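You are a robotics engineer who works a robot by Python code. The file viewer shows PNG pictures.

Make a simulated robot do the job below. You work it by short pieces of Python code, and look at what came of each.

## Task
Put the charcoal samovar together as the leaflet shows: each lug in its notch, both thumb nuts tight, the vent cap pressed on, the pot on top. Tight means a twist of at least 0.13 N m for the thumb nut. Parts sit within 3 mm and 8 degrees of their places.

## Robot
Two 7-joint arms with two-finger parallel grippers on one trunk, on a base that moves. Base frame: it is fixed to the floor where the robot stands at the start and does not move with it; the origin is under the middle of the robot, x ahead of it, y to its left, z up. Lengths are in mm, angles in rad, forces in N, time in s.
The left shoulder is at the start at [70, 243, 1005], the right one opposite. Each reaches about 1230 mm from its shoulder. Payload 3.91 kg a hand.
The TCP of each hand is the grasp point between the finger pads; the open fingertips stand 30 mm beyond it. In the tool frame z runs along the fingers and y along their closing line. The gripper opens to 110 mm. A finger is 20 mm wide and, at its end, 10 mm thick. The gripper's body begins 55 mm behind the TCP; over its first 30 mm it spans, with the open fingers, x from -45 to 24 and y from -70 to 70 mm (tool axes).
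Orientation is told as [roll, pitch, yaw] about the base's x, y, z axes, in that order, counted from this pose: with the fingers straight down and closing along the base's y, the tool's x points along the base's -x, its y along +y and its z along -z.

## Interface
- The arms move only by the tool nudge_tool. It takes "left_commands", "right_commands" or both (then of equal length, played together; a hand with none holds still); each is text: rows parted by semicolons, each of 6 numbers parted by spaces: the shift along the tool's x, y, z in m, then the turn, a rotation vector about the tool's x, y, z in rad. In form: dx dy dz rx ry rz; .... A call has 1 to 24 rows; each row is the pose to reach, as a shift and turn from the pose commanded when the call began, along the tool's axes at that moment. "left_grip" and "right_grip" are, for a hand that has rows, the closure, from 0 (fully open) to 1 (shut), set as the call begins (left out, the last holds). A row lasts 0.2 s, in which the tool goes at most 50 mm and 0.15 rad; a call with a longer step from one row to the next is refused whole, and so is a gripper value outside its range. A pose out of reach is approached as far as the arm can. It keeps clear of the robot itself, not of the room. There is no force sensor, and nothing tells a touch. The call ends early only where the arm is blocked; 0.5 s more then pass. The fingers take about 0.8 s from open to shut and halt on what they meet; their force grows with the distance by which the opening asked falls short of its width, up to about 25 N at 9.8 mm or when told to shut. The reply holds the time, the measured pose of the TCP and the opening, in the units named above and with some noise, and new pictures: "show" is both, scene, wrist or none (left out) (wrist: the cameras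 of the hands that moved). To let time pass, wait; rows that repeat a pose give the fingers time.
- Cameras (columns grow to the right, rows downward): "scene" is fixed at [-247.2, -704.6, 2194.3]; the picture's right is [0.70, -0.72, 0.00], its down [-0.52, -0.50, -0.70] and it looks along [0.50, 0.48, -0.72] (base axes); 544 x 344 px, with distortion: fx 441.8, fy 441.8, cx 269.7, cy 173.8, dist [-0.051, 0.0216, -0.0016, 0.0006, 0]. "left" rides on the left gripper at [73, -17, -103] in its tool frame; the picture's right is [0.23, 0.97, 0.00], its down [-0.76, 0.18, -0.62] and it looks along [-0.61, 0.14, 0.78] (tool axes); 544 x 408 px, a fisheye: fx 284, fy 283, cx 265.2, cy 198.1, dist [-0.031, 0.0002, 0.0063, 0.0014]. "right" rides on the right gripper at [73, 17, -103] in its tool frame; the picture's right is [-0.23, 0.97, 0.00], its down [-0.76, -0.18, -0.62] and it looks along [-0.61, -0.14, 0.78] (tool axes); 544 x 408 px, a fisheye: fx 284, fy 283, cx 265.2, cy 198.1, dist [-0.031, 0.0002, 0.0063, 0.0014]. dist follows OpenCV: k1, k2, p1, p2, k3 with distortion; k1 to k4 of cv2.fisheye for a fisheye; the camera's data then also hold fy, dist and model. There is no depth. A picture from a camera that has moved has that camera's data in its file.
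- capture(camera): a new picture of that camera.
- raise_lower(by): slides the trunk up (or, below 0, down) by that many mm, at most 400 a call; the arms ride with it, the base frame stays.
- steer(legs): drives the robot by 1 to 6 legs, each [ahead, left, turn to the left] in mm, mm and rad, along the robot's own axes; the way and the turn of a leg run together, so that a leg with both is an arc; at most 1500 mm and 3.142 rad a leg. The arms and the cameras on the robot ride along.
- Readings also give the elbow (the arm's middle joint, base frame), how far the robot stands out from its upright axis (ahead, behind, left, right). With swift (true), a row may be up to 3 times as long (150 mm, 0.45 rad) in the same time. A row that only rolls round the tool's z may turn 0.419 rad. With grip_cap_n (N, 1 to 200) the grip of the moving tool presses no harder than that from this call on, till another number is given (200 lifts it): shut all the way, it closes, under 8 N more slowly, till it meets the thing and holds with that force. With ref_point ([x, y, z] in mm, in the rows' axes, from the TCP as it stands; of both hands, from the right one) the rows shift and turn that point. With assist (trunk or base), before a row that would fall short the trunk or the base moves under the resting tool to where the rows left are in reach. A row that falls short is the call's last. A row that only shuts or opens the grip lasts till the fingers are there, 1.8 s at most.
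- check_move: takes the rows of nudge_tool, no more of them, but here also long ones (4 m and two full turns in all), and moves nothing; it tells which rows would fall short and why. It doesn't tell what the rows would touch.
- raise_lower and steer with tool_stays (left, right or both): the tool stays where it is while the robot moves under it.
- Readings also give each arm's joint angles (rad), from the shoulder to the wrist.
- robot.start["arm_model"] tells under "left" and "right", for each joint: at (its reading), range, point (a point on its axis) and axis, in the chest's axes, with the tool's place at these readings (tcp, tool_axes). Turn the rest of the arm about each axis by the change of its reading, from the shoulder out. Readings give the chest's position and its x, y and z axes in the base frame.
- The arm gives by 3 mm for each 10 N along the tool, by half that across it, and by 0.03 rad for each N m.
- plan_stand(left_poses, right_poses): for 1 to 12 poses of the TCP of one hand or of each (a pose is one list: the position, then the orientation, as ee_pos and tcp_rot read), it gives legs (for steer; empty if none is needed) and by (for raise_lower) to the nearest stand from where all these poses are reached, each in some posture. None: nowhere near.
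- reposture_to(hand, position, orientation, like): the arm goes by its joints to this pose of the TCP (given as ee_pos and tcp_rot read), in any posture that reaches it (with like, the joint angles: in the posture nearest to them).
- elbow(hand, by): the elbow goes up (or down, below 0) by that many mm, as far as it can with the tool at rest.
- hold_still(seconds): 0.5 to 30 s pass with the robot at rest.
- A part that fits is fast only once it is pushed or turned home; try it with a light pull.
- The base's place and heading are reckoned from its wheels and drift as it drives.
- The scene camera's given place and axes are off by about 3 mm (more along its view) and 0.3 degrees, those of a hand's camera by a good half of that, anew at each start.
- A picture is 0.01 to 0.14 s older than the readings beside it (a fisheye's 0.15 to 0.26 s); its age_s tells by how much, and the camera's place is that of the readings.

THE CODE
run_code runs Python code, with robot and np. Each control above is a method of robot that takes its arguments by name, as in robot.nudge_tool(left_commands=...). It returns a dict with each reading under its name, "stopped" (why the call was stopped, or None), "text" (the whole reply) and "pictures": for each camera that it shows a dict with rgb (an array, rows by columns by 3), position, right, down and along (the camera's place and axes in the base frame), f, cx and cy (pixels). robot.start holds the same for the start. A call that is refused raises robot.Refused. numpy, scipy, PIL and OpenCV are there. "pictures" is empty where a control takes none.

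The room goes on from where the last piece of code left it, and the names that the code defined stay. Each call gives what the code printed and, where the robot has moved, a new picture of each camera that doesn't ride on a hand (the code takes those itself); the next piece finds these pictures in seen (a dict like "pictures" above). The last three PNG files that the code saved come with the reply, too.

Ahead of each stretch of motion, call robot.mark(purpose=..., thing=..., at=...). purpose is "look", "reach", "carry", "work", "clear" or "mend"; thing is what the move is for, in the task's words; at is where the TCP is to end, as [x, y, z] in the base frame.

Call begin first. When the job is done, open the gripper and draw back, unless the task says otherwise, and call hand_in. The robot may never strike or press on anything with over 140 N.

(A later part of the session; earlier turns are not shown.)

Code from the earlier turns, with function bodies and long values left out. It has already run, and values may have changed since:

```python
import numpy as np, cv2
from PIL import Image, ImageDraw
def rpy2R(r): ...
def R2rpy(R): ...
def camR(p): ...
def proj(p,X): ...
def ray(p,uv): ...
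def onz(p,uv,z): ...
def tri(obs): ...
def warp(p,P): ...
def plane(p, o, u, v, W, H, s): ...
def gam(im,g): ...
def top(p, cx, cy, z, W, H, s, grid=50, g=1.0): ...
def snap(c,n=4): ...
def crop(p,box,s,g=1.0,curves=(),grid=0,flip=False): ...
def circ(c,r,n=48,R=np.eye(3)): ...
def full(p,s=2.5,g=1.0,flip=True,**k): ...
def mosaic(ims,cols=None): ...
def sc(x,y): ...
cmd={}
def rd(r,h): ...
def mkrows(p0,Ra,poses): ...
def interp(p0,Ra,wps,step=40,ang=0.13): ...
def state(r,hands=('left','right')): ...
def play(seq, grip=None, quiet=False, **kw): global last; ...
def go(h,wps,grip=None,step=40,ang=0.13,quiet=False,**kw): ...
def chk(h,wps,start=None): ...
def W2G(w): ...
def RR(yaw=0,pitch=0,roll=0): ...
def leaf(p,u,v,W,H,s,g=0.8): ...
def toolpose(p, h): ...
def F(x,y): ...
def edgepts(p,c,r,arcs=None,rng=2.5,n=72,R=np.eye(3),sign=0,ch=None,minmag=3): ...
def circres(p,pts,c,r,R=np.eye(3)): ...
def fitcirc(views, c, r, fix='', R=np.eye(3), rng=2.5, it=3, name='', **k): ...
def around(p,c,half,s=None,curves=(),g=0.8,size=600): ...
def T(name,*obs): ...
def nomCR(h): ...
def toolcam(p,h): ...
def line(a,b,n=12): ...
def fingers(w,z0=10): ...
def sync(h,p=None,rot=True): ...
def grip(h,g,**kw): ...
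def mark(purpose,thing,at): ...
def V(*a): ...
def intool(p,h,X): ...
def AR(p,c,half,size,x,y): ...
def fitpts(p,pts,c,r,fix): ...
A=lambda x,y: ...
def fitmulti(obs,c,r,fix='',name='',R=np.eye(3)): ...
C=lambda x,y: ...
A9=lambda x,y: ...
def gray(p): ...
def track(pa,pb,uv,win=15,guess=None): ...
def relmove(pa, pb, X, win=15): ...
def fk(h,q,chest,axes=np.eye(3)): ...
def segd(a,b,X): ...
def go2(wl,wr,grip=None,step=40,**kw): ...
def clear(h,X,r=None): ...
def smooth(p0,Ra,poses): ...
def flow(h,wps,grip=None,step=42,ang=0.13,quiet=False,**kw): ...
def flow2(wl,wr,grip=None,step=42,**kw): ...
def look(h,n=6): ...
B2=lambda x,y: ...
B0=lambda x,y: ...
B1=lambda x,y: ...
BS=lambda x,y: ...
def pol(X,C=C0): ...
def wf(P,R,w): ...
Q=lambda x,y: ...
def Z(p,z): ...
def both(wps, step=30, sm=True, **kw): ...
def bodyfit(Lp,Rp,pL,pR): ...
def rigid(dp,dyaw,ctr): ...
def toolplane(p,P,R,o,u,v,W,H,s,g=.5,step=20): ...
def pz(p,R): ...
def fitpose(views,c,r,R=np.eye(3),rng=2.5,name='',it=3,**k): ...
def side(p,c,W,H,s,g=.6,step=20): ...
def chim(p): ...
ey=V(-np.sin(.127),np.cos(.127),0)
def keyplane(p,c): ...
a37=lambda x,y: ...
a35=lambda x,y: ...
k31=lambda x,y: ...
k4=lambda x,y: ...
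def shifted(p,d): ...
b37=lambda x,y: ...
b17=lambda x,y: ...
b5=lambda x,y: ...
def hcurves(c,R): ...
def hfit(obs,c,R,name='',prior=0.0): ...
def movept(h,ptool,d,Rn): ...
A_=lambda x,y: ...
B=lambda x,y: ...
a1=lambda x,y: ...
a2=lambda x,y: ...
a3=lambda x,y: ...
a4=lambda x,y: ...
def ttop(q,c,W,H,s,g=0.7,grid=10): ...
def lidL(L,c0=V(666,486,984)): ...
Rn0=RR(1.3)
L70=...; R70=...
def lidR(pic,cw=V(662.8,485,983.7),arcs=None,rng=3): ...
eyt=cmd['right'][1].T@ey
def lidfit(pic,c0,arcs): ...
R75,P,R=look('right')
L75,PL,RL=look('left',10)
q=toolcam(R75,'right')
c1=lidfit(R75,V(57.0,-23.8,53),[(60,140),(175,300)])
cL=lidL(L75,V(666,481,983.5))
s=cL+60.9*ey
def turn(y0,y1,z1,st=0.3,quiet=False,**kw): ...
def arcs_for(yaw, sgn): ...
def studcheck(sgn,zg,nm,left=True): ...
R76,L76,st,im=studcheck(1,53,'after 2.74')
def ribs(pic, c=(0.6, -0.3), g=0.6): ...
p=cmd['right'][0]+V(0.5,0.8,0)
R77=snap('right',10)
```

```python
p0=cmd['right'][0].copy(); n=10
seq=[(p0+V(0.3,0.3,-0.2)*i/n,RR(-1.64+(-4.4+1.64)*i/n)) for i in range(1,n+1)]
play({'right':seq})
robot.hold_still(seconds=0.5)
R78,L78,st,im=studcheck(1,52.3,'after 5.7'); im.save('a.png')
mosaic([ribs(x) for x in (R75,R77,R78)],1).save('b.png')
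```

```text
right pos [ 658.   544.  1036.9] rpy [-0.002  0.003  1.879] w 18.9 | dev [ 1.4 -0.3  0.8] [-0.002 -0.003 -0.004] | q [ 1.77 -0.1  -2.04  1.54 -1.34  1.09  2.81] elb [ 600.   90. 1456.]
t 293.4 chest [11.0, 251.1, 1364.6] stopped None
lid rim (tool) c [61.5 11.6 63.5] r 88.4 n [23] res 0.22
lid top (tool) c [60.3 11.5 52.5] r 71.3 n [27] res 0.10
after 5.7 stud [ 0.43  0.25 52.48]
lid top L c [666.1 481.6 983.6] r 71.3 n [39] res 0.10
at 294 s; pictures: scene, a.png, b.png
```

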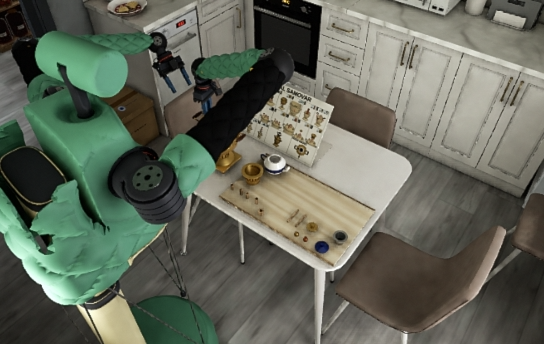

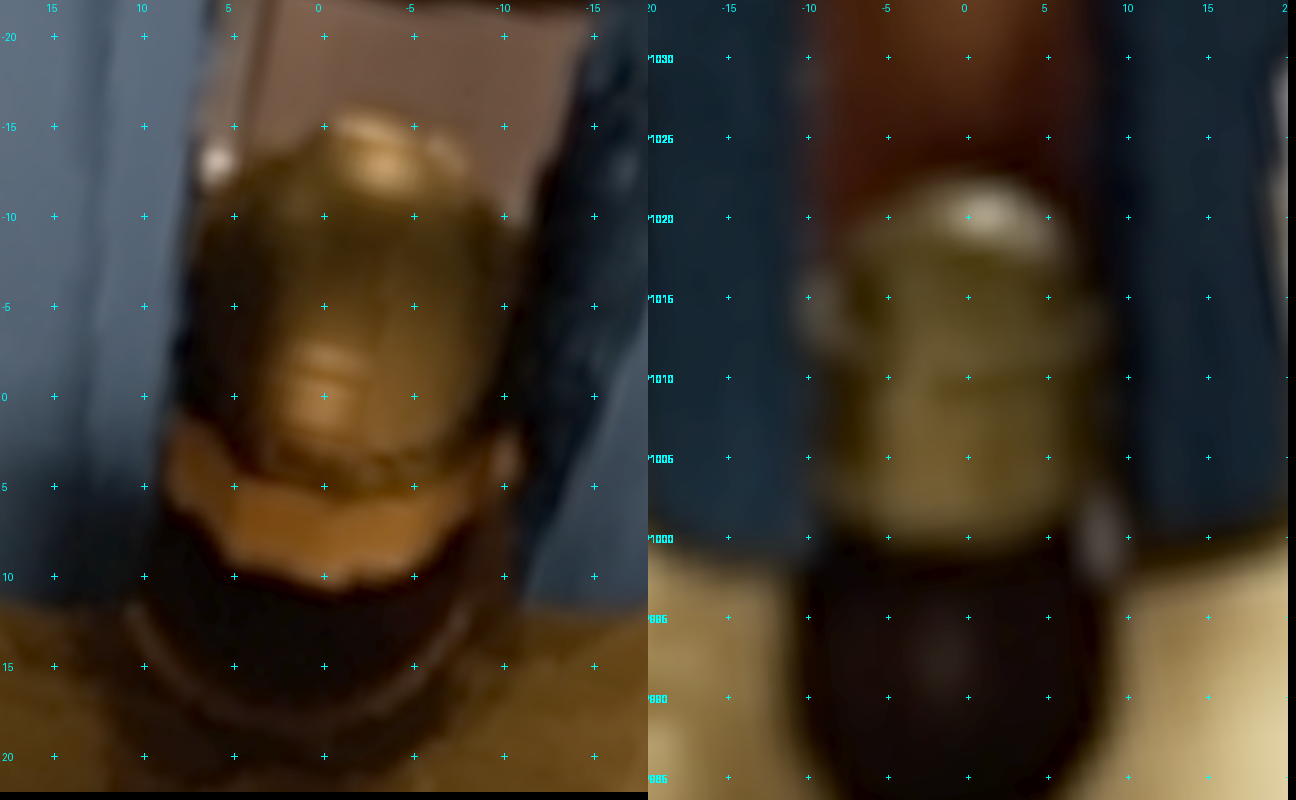

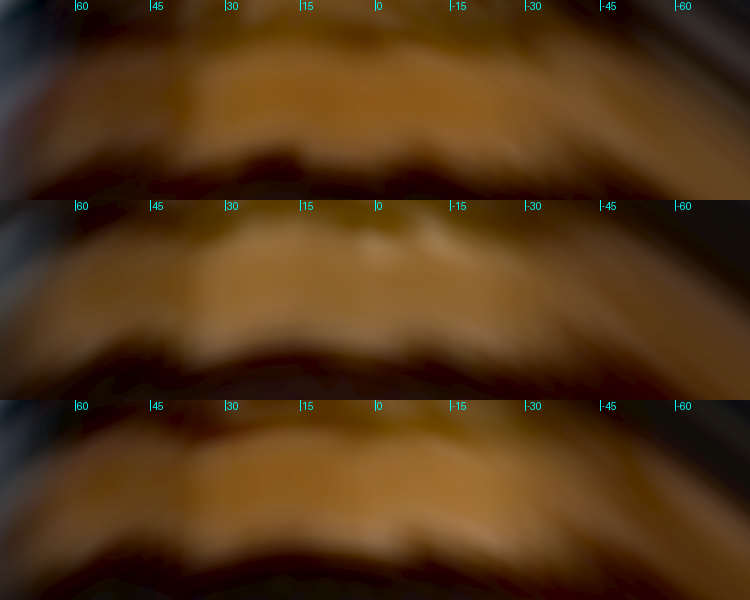

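```python
def xyL(y): 
    return V(np.interp(y,[-4.4,-1.5,1.3],[657.0,656.6,655.8]),np.interp(y,[-4.4,-1.5,1.3],[544.2,544.5,543.3]),0)
def unwind(xy,y0,y1,z):
    n=int(np.ceil(abs(y1-y0)/0.41)); p0=cmd['right'][0].copy()
    seq=[(Z(p0,z),RR(y0))]*2+[(Z(xy(y0+(y1-y0)*i/n),z),RR(y0+(y1-y0)*i/n)) for i in range(1,n+1)]
    return play({'right':seq},{'right':W2G(27)},quiet=True)
def stroke(xy,y0,y1,z0,z1,st=0.32):
    n=int(np.ceil(abs(y1-y0)/st))
    return play({'right':[(Z(xy(y0+(y1-y0)*i/n),z0+(z1-z0)*i/n),RR(y0+(y1-y0)*i/n)) for i in range(1,n+1)]})
mark('work','thumb nut',Z(xyL(1.3),1036))
unwind(xyL,-4.4,1.3,1036.8)
grip('right',1,grip_cap_n=20)
R79,L79,st,im1=studcheck(1,52,'regrip')
stroke(xyL,1.3,-4.4,1036.8,1035.7)
robot.hold_still(seconds=0.5)
R80,L80,st,im2=studcheck(1,51,'after 2nd')
mosaic([im1,im2],1).save('a.png')
mosaic([ribs(x) for x in (R78,R79,R80)],1).save('b.png')
```

```text
right pos [ 656.4  543.2 1036.1] rpy [-1.000e-03  2.000e-03  1.298e+00] w 18.8 | dev [ 0.6 -0.1 -0.7] [-0.002 -0.    -0.002] | q [ 1.61 -0.03 -1.86  1.55 -1.53  1.28 -2.86] elb [ 613.   56. 1374.]
t 298.7 chest [13.0, 251.4, 1362.9] stopped None
lid rim (tool) c [ 55.6 -23.7  63.5] r 88.4 n [29] res 0.09
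lid top (tool) c [ 56.  -23.5  51.3] r 71.3 n [31] res 0.14
regrip stud [-0.16  0.06 51.27]
lid top L c [666.2 481.7 983.6] r 71.3 n [39] res 0.13
right pos [ 658.4  544.2 1034.5] rpy [-1.000e-03  1.000e-03  1.883e+00] w 17.8 | dev [ 1.4  0.  -1.2] [-0.001 -0.001 -0.   ] | q [ 1.77 -0.09 -2.03  1.54 -1.35  1.1   2.81] elb [ 601.   86. 1447.]
t 302.9 chest [12.4, 250.7, 1359.7] stopped None
lid rim (tool) c [63.2 13.6 59.3] r 88.4 n [21] res 0.42
lid top (tool) c [62.8 13.4 46.9] r 71.3 n [17] res 0.37
after 2nd stud [ 2.93  2.18 46.92]
lid top L c [665.2 481.6 983.7] r 71.3 n [38] res 0.11
at 303 s; pictures: scene, a.png, b.png
```

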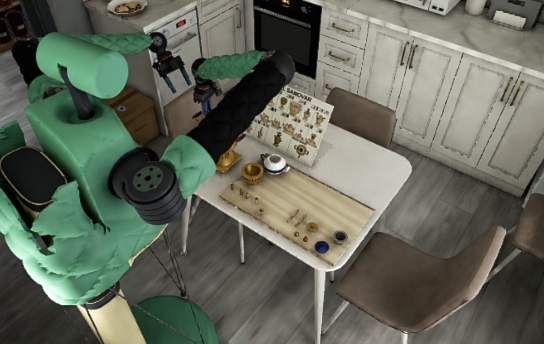

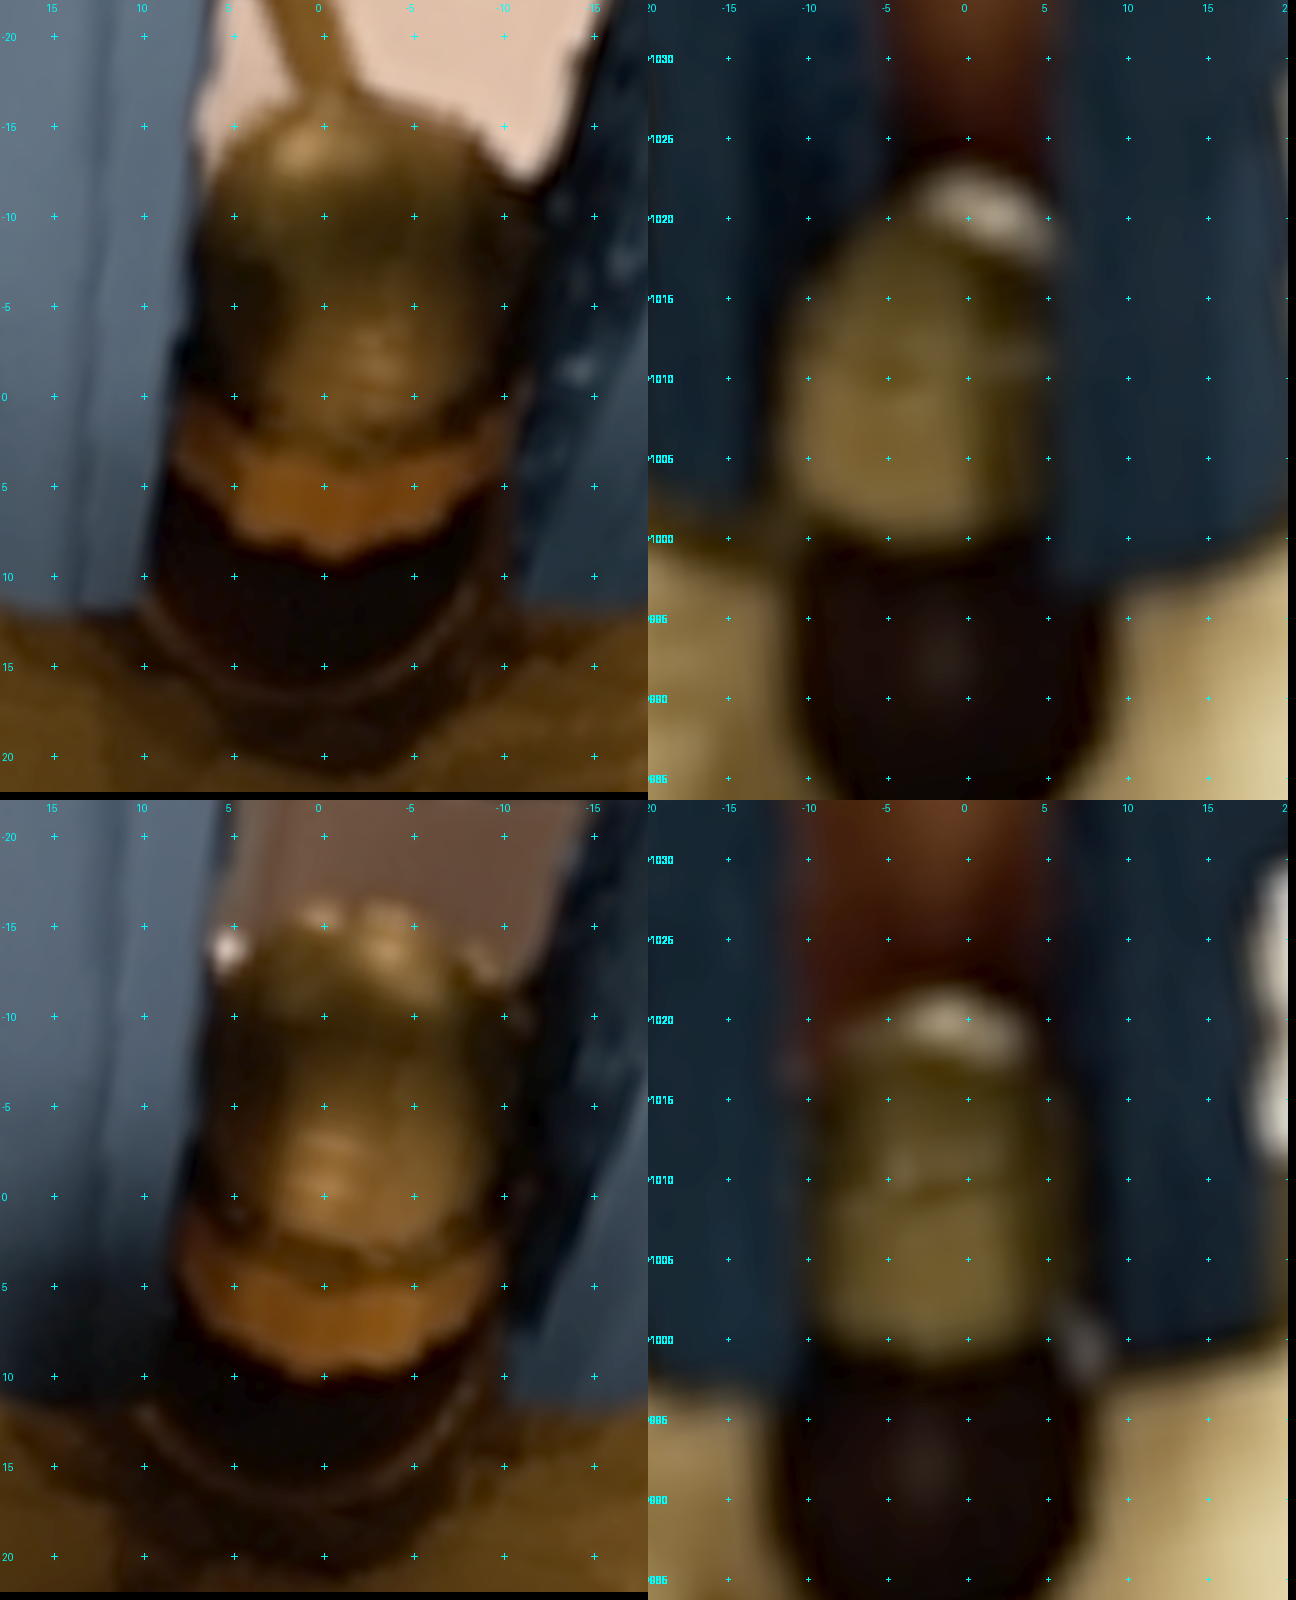

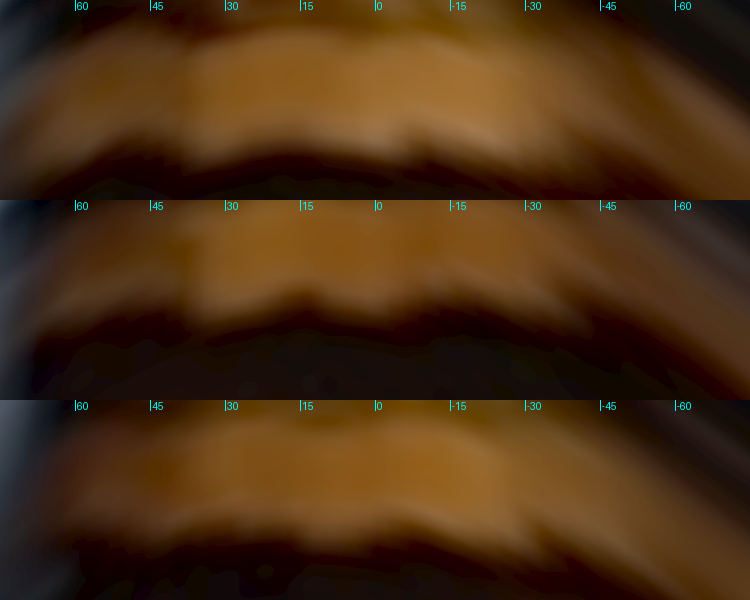

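```python
R80b=snap('right',12)
play({'right':[(cmd['right'][0],RR(-4.47)),(cmd['right'][0],RR(-4.55))]})
robot.hold_still(seconds=0.5)
R81=snap('right',12); L81=snap('left',10)
mosaic([ribs(x,c=(-0.3,-0.3)) for x in (R79,R80b,R81)],1).save('b.png')
mosaic([around(L,V(663,500,930),100,size=750,g=0.8) for L in (L70,L81)]).save('a.png')
mosaic([ttop(toolcam(x,'right'),V(0,0,28),30,36,22,grid=5,g=0.6) for x in (R80b,R81)]).save('c.png')
```

```text
right pos [ 657.4  544.9 1033.9] rpy [0.002 0.002 1.733] w 17.8 | dev [ 0.4  0.7 -1.8] [-0.002  0.002 -0.   ] | q [ 1.77 -0.1  -2.04  1.54 -1.34  1.09  2.96] elb [ 596.   94. 1453.]
t 304.2 chest [12.2, 250.5, 1359.7] stopped None
at 305 s; pictures: scene, b.png, a.png, c.png
```

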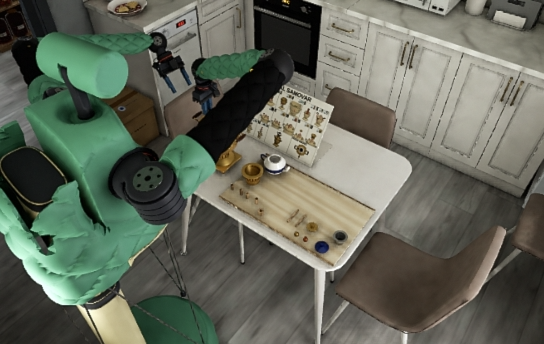

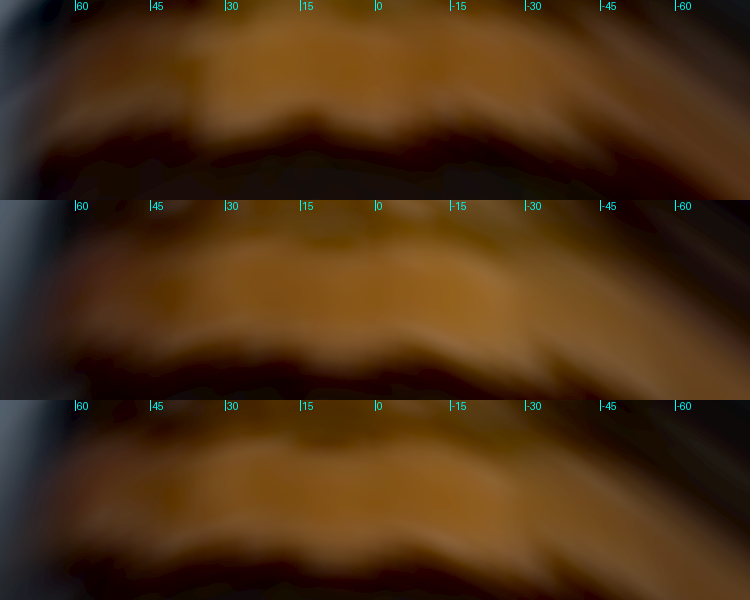

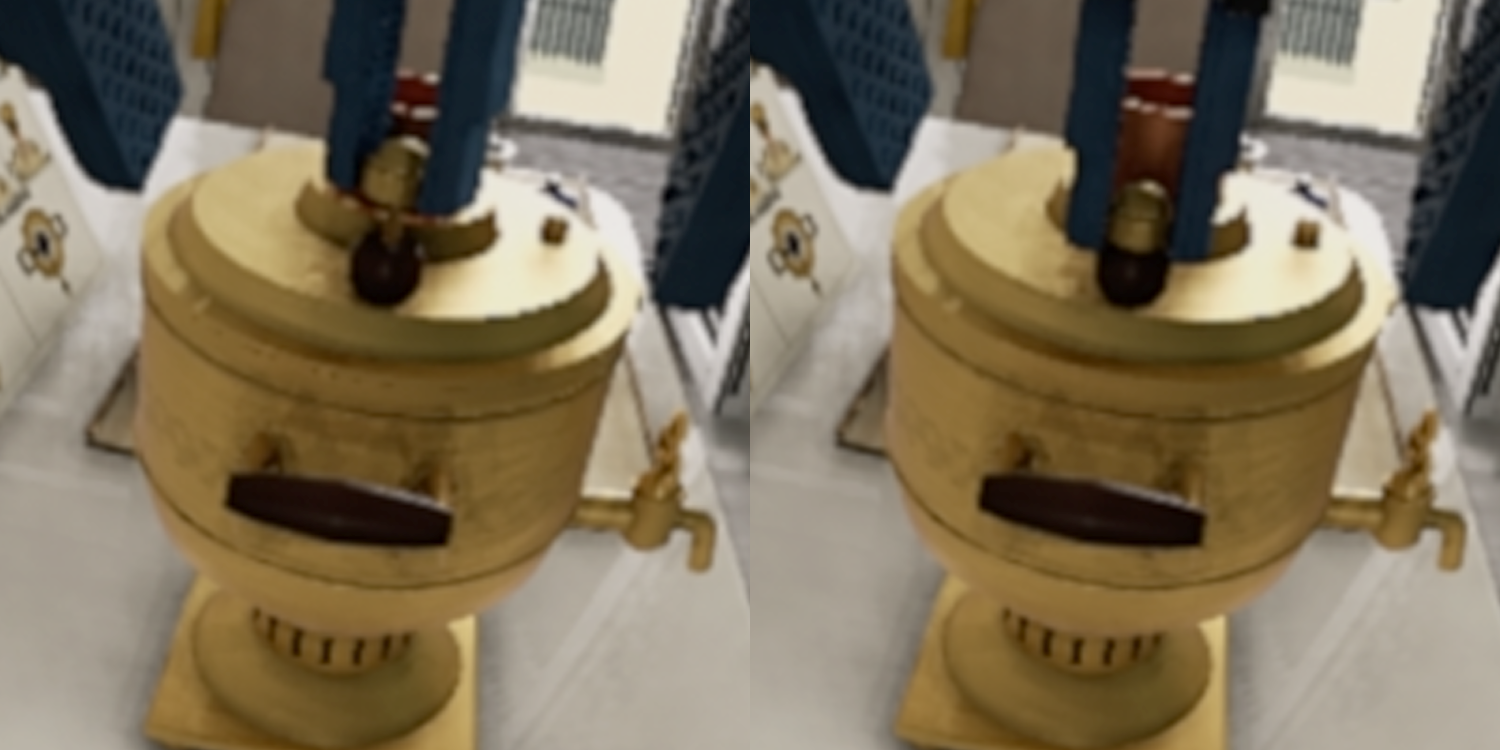

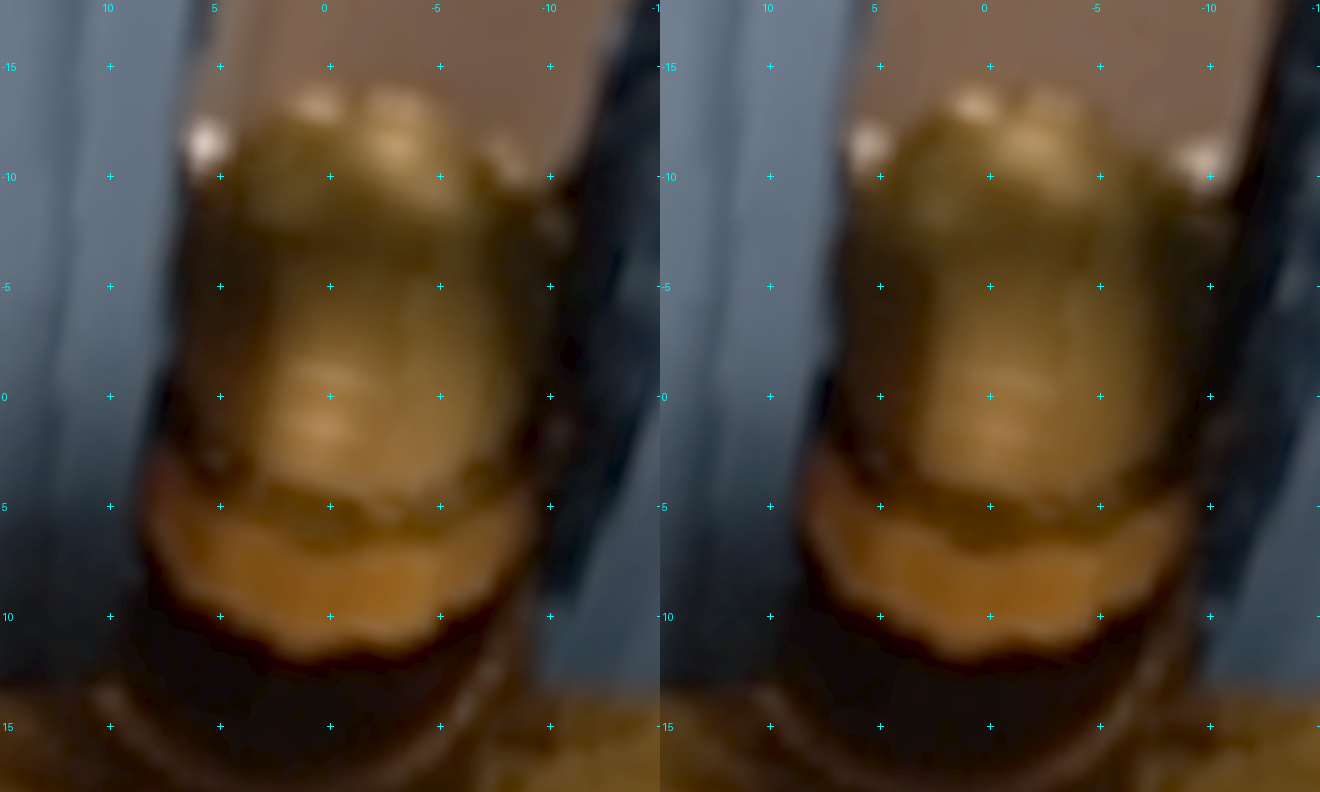

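```python
def xyL(y): 
    return V(np.interp(y,[-4.5,-1.5,1.3],[656.4,656.2,655.4]),np.interp(y,[-4.5,-1.5,1.3],[544.6,544.9,544.0]),0)
unwind(xyL,-4.55,1.3,1036.2)
grip('right',1,grip_cap_n=200)
R82,L82,st,im1=studcheck(1,51,'regrip')
stroke(xyL,1.3,-1.44,1036.2,1035.7)
robot.hold_still(seconds=0.5)
R83,L83,st,im2=studcheck(1,51,'half of 3rd')
mosaic([im1,im2],1).save('a.png')
mosaic([ribs(x,c=(-0.3,-0.3)) for x in (R81,R82,R83)],1).save('b.png')
```

```text
right pos [ 655.9  543.1 1035.7] rpy [-0.006 -0.002  1.302] w 18.9 | dev [ 0.5 -0.9 -0.5] [ 0.    -0.006  0.002] | q [ 1.6  -0.03 -1.85  1.55 -1.55  1.29 -2.86] elb [ 610.   57. 1368.]
t 309.3 chest [11.5, 250.0, 1365.8] stopped None
lid rim (tool) c [ 56.5 -22.3  63.7] r 88.4 n [28] res 0.09
lid top (tool) c [ 56.8 -22.3  51.5] r 71.3 n [30] res 0.10
regrip stud [ 0.63  1.25 51.53]
lid top L c [666.  480.1 982.9] r 71.3 n [39] res 0.11
right pos [ 657.8  545.8 1035.8] rpy [ 0.006  0.004 -1.443] w 18.9 | dev [1.6 0.9 0.1] [ 0.005 -0.005 -0.003] | q [ 1.61 -0.04 -1.87  1.54 -1.54  1.26 -0.12] elb [ 610.   62. 1381.]
t 311.5 chest [12.0, 252.2, 1371.6] stopped None
lid rim (tool) c [-60.7  -2.4  64.4] r 88.4 n [16] res 0.43
lid top (tool) c [-61.7  -2.4  50.9] r 71.3 n [24] res 0.08
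half of 3rd stud [-0.84 -2.15 50.88]
lid top L c [665.9 478.7 983. ] r 71.3 n [38] res 0.11
at 312 s; pictures: scene, a.png, b.png
```

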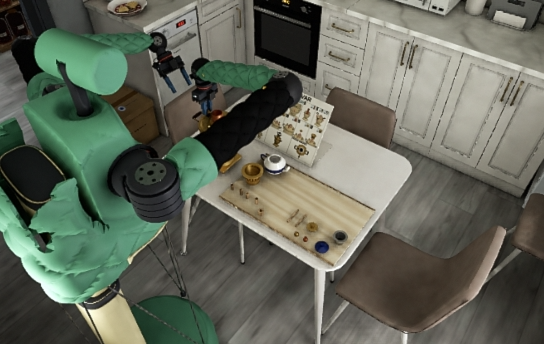

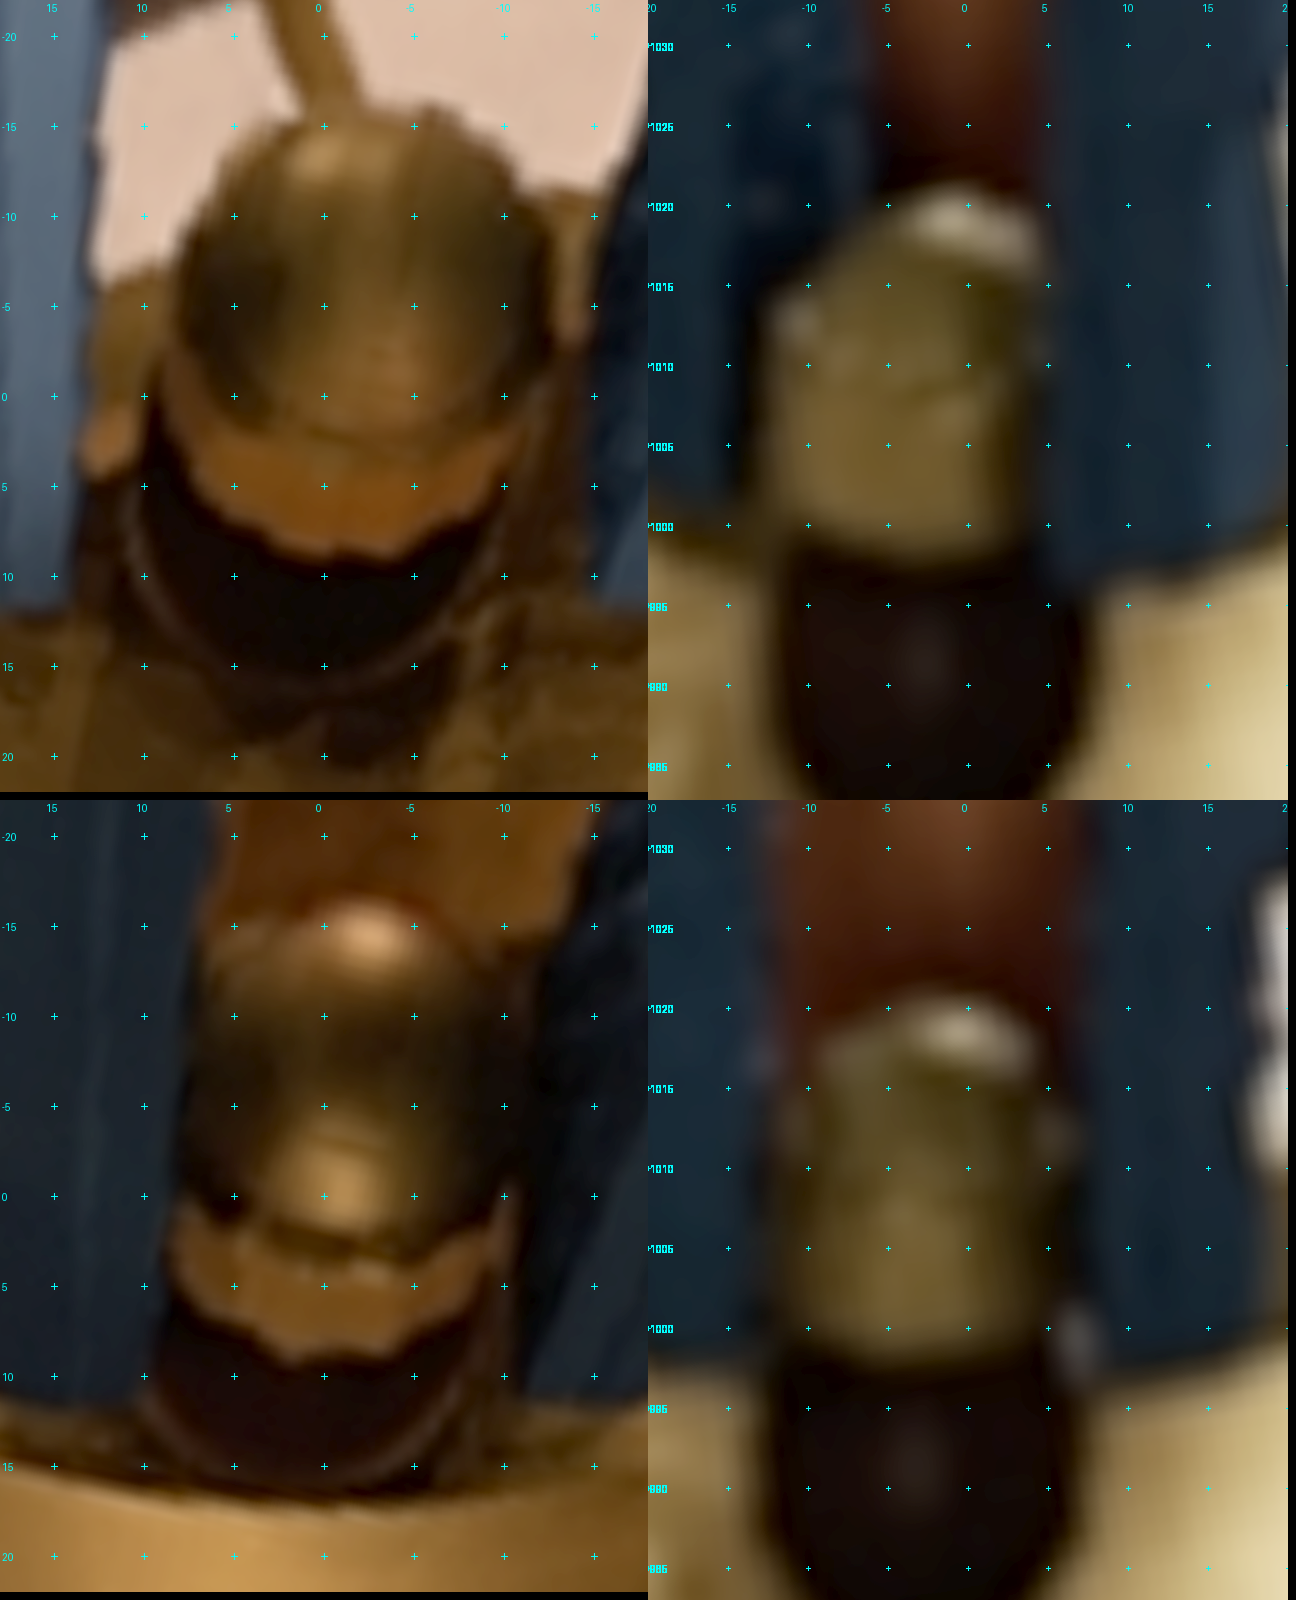

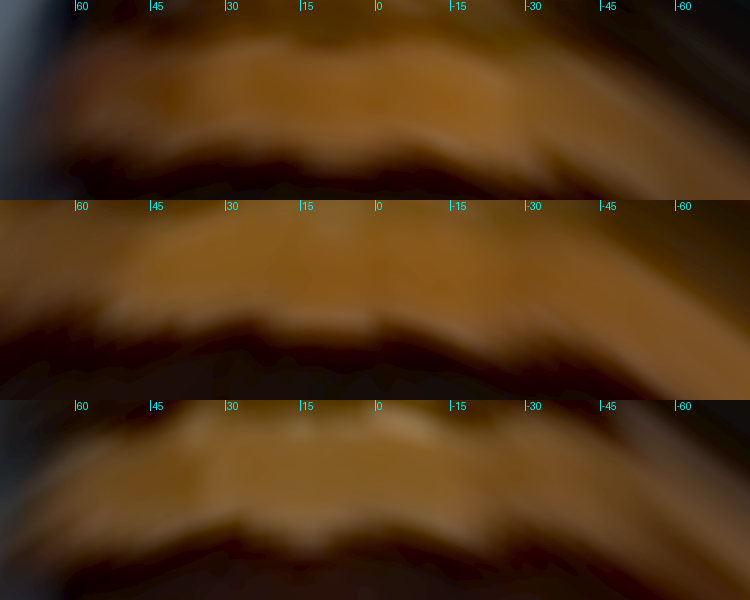

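```python
def xyL(y): 
    return V(np.interp(y,[-4.5,-1.5,1.3],[657.0,656.6,655.8]),np.interp(y,[-4.5,-1.5,1.3],[544.6,544.9,544.0]),0)
stroke(xyL,-1.44,-3.0,1035.7,1035.5)
robot.hold_still(seconds=0.5)
R84=snap('right',12); L84=snap('left',10)
stroke(xyL,-3.0,-3.2,1035.5,1035.5,st=0.1)
robot.hold_still(seconds=0.5)
R85=snap('right',12); L85=snap('left',10)
mosaic([ribs(x,c=(-0.3,-0.3)) for x in (R83,R84,R85)],1).save('b.png')
mosaic([around(L,V(663,500,930),100,size=750,g=0.8) for L in (L70,L85)]).save('a.png')
mosaic([ttop(toolcam(x,'right'),V(0,0,28),30,36,20,grid=5,g=0.6) for x in (R83,R84,R85)]).save('c.png')
```

```text
right pos [ 656.7  544.9 1035.2] rpy [ 1.000e-03  2.000e-03 -3.002e+00] w 18.9 | dev [-0.1  0.1 -0.3] [-0.001 -0.002 -0.002] | q [ 1.64 -0.05 -1.9   1.54 -1.5   1.24  1.43] elb [ 612.   64. 1389.]
t 313.5 chest [12.5, 250.5, 1364.9] stopped None
right pos [ 656.7  544.5 1035.2] rpy [3.000e-03 1.000e-03 3.083e+00] w 18.9 | dev [-0.1 -0.2 -0.3] [-0.003 -0.001 -0.   ] | q [ 1.64 -0.05 -1.9   1.54 -1.5   1.24  1.63] elb [ 610.   63. 1392.]
t 314.9 chest [12.4, 250.6, 1365.0] stopped None
at 315 s; pictures: scene, b.png, a.png, c.png
```

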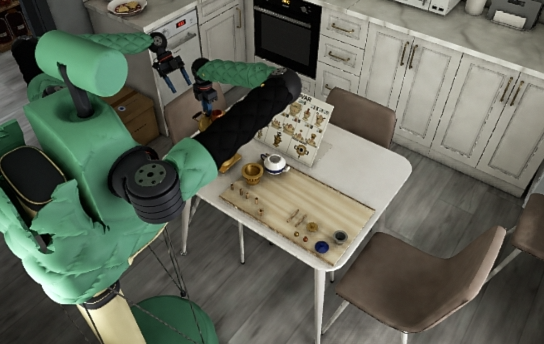

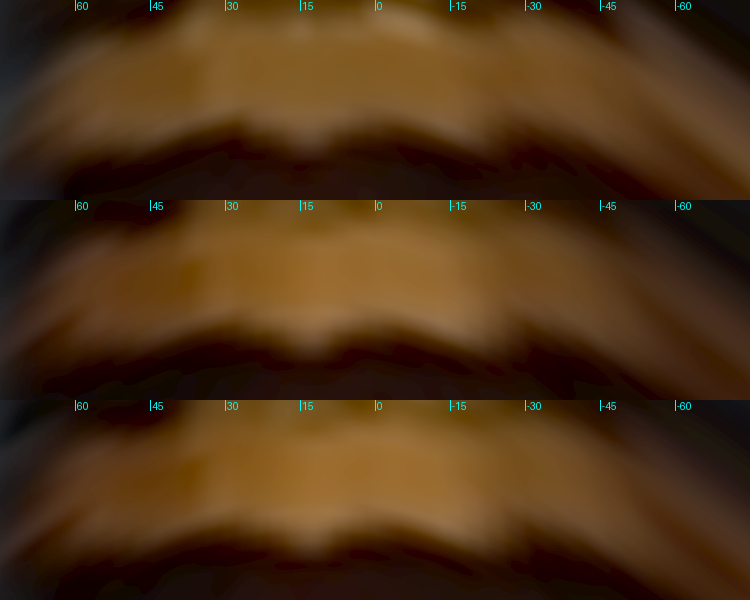

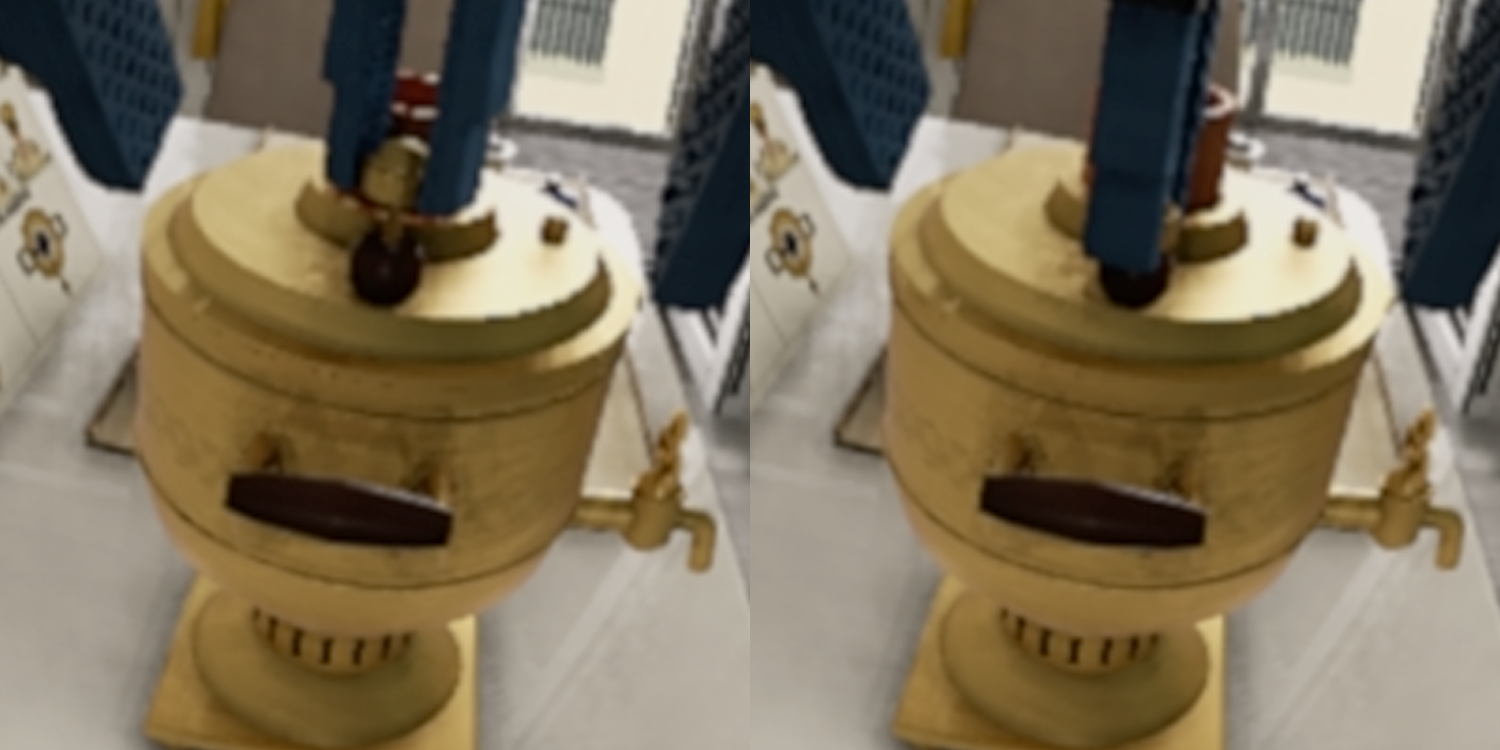

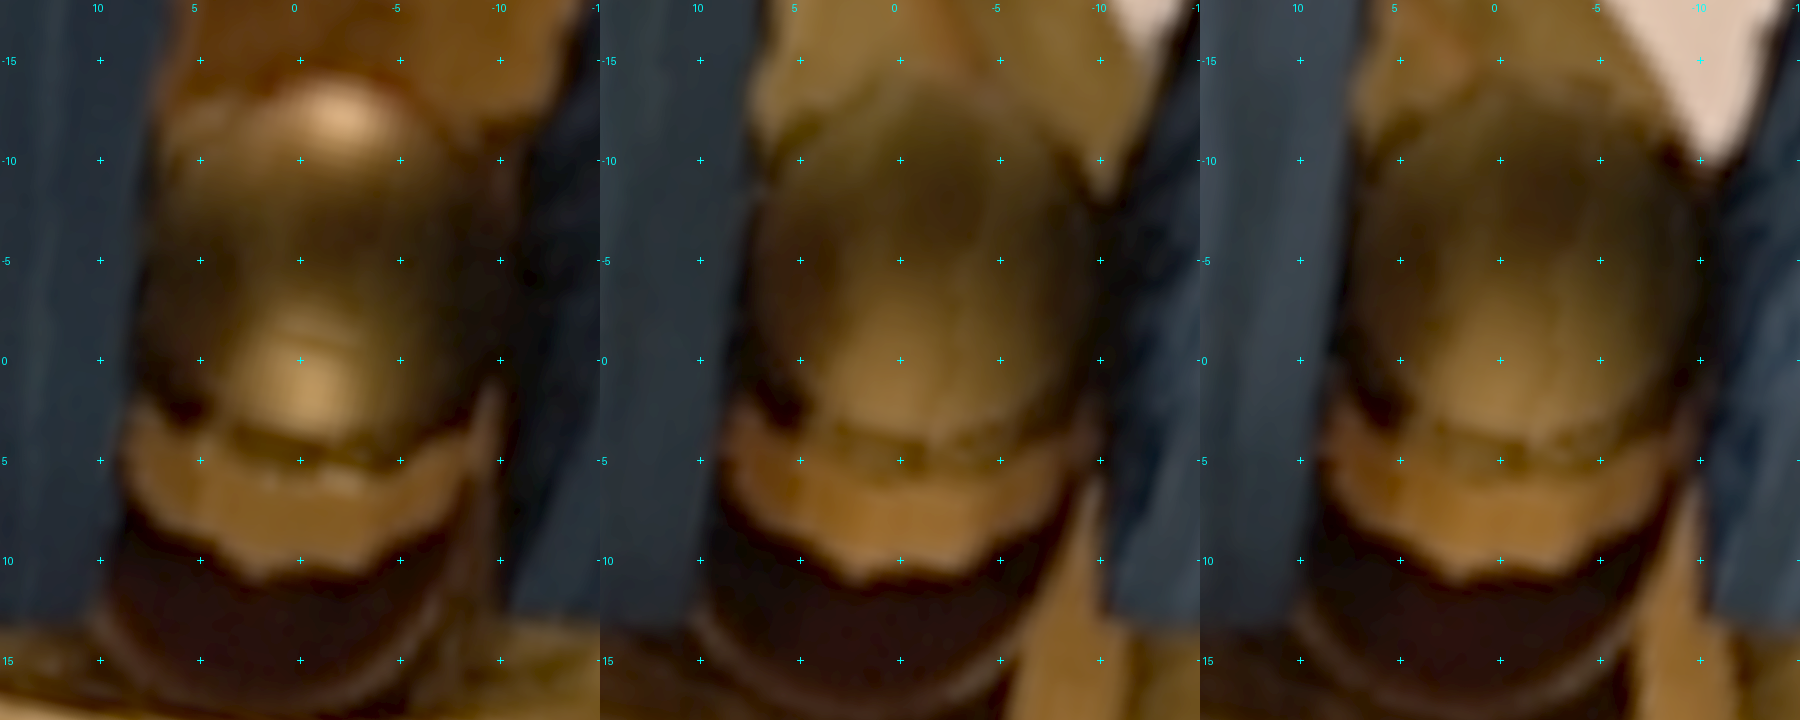

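```python
stroke(xyL,-3.2,-4.3,1035.5,1035.3,st=0.28)
robot.hold_still(seconds=0.5)
R86=snap('right',12)
stroke(xyL,-4.3,-4.5,1035.3,1035.3,st=0.1)
robot.hold_still(seconds=0.5)
R87,L87,st,im=studcheck(1,50.5,'end of 3rd'); im.save('a.png')
mosaic([ribs(x,c=(-0.3,-0.3)) for x in (R85,R86,R87)],1).save('b.png')
```

```text
right pos [ 657.7  543.1 1035.2] rpy [0.002 0.004 1.983] w 18.9 | dev [ 0.7 -1.5 -0.1] [-0.004  0.    -0.   ] | q [ 1.67 -0.06 -1.93  1.54 -1.47  1.21  2.73] elb [ 610.   66. 1406.]
t 316.6 chest [12.5, 249.6, 1363.9] stopped None
right pos [ 657.4  543.  1035.1] rpy [1.000e-03 4.000e-03 1.781e+00] w 18.9 | dev [ 0.4 -1.6 -0.2] [-0.004  0.    -0.002] | q [ 1.67 -0.06 -1.93  1.54 -1.46  1.21  2.93] elb [ 608.   71. 1406.]
t 318.0 chest [12.3, 249.5, 1364.0] stopped None
lid rim (tool) c [59.8  5.1 62.8] r 88.4 n [26] res 0.10
lid top (tool) c [60.   5.1 50.6] r 71.3 n [27] res 0.10
end of 3rd stud [-0.73 -0.06 50.64]
lid top L c [666.7 480.3 982.6] r 71.3 n [40] res 0.11
at 318 s; pictures: scene, a.png, b.png
```

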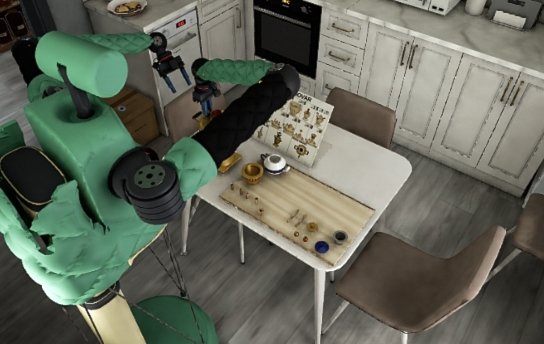

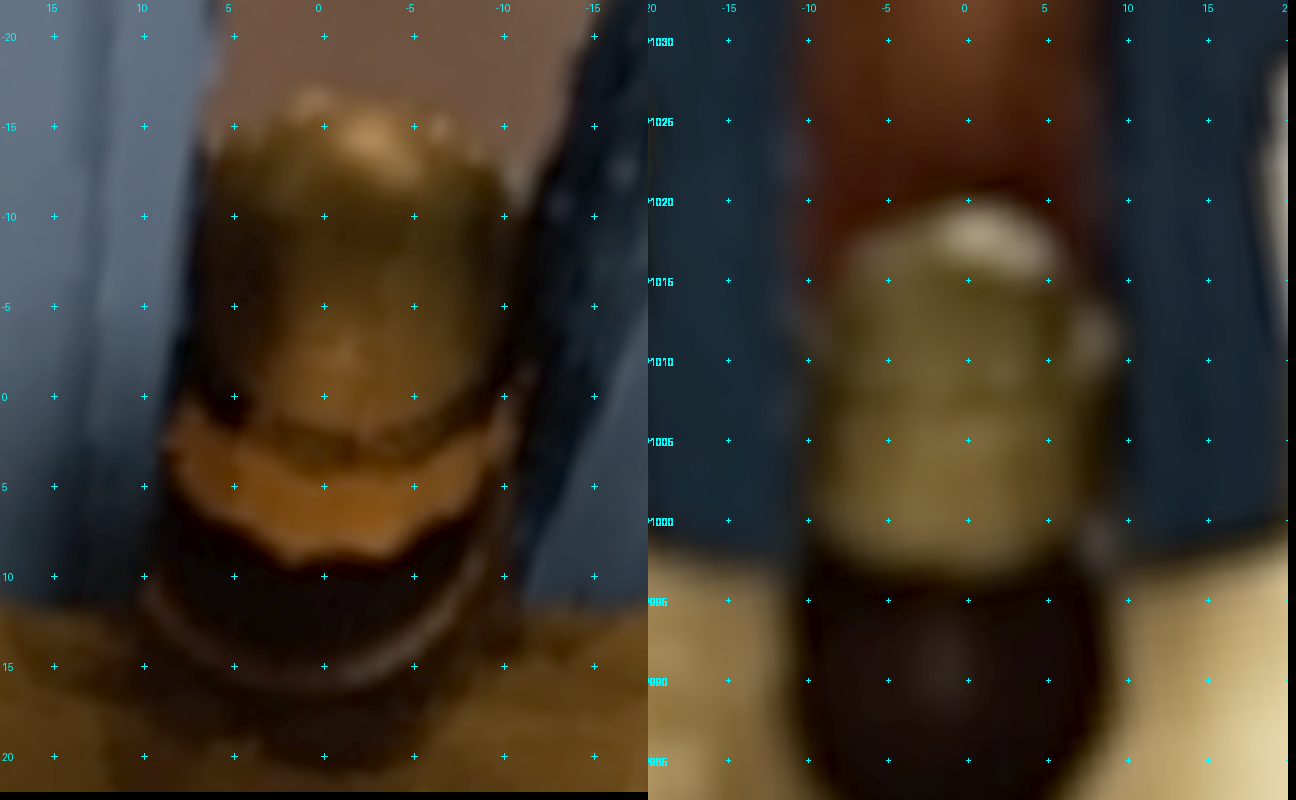

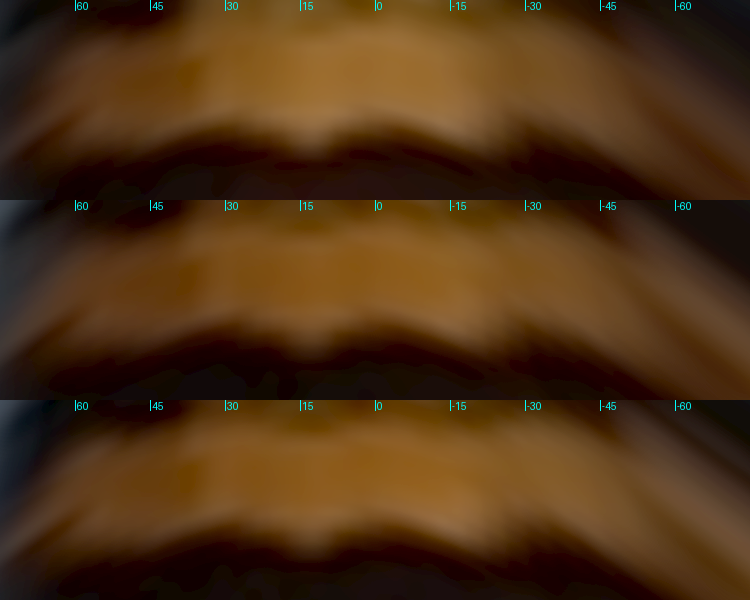

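```python
def xyL(y): 
    return V(np.interp(y,[-4.5,-1.5,1.3],[657.0,656.4,655.6]),np.interp(y,[-4.5,-1.5,1.3],[544.2,544.7,544.0]),0)
unwind(xyL,-4.5,1.3,1035.5)
grip('right',1)
stroke(xyL,1.3,1.0,1035.5,1035.5)
R88=snap('right',10)
stroke(xyL,1.0,-0.7,1035.5,1035.2)
robot.hold_still(seconds=0.5)
R89,L89,st,im=studcheck(1,50.3,'4th'); im.save('a.png')
mosaic([ribs(x,c=(-0.3,-0.3)) for x in (R87,R88,R89)],1).save('b.png')
```

```text
right pos [ 656.6  544.4 1034.9] rpy [-1.000e-03 -3.000e-03  1.299e+00] w 18.6 | dev [ 1.   0.4 -0.6] [ 0.003 -0.002 -0.001] | q [ 1.59 -0.03 -1.84  1.54 -1.55  1.29 -2.86] elb [ 614.   56. 1367.]
t 323.3 chest [12.0, 250.9, 1365.9] stopped None
right pos [ 656.5  544.  1034.8] rpy [0.001 0.    0.996] w 18.6 | dev [ 0.8 -0.1 -0.7] [ 0.001  0.001 -0.004] | q [ 1.59 -0.03 -1.84  1.55 -1.55  1.29 -2.56] elb [ 614.   56. 1366.]
t 324.0 chest [11.9, 251.3, 1365.8] stopped None
right pos [ 658.1  545.7 1034.1] rpy [ 0.   0.  -0.7] w 17.5 | dev [ 1.9  1.2 -1.1] [0. 0. 0.] | q [ 1.6  -0.04 -1.86  1.54 -1.54  1.27 -0.86] elb [ 611.   58. 1372.]
t 325.6 chest [12.7, 251.3, 1367.2] stopped None
lid rim (tool) c [-41.3 -39.3  56.6] r 88.4 n [24] res 0.26
lid top (tool) c [-43.4 -44.2  50.8] r 71.3 n [23] res 0.10
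4th stud [ 1.37 -2.99 50.78]
lid top L c [666.4 479.1 982.8] r 71.3 n [40] res 0.18
at 326 s; pictures: scene, a.png, b.png
```

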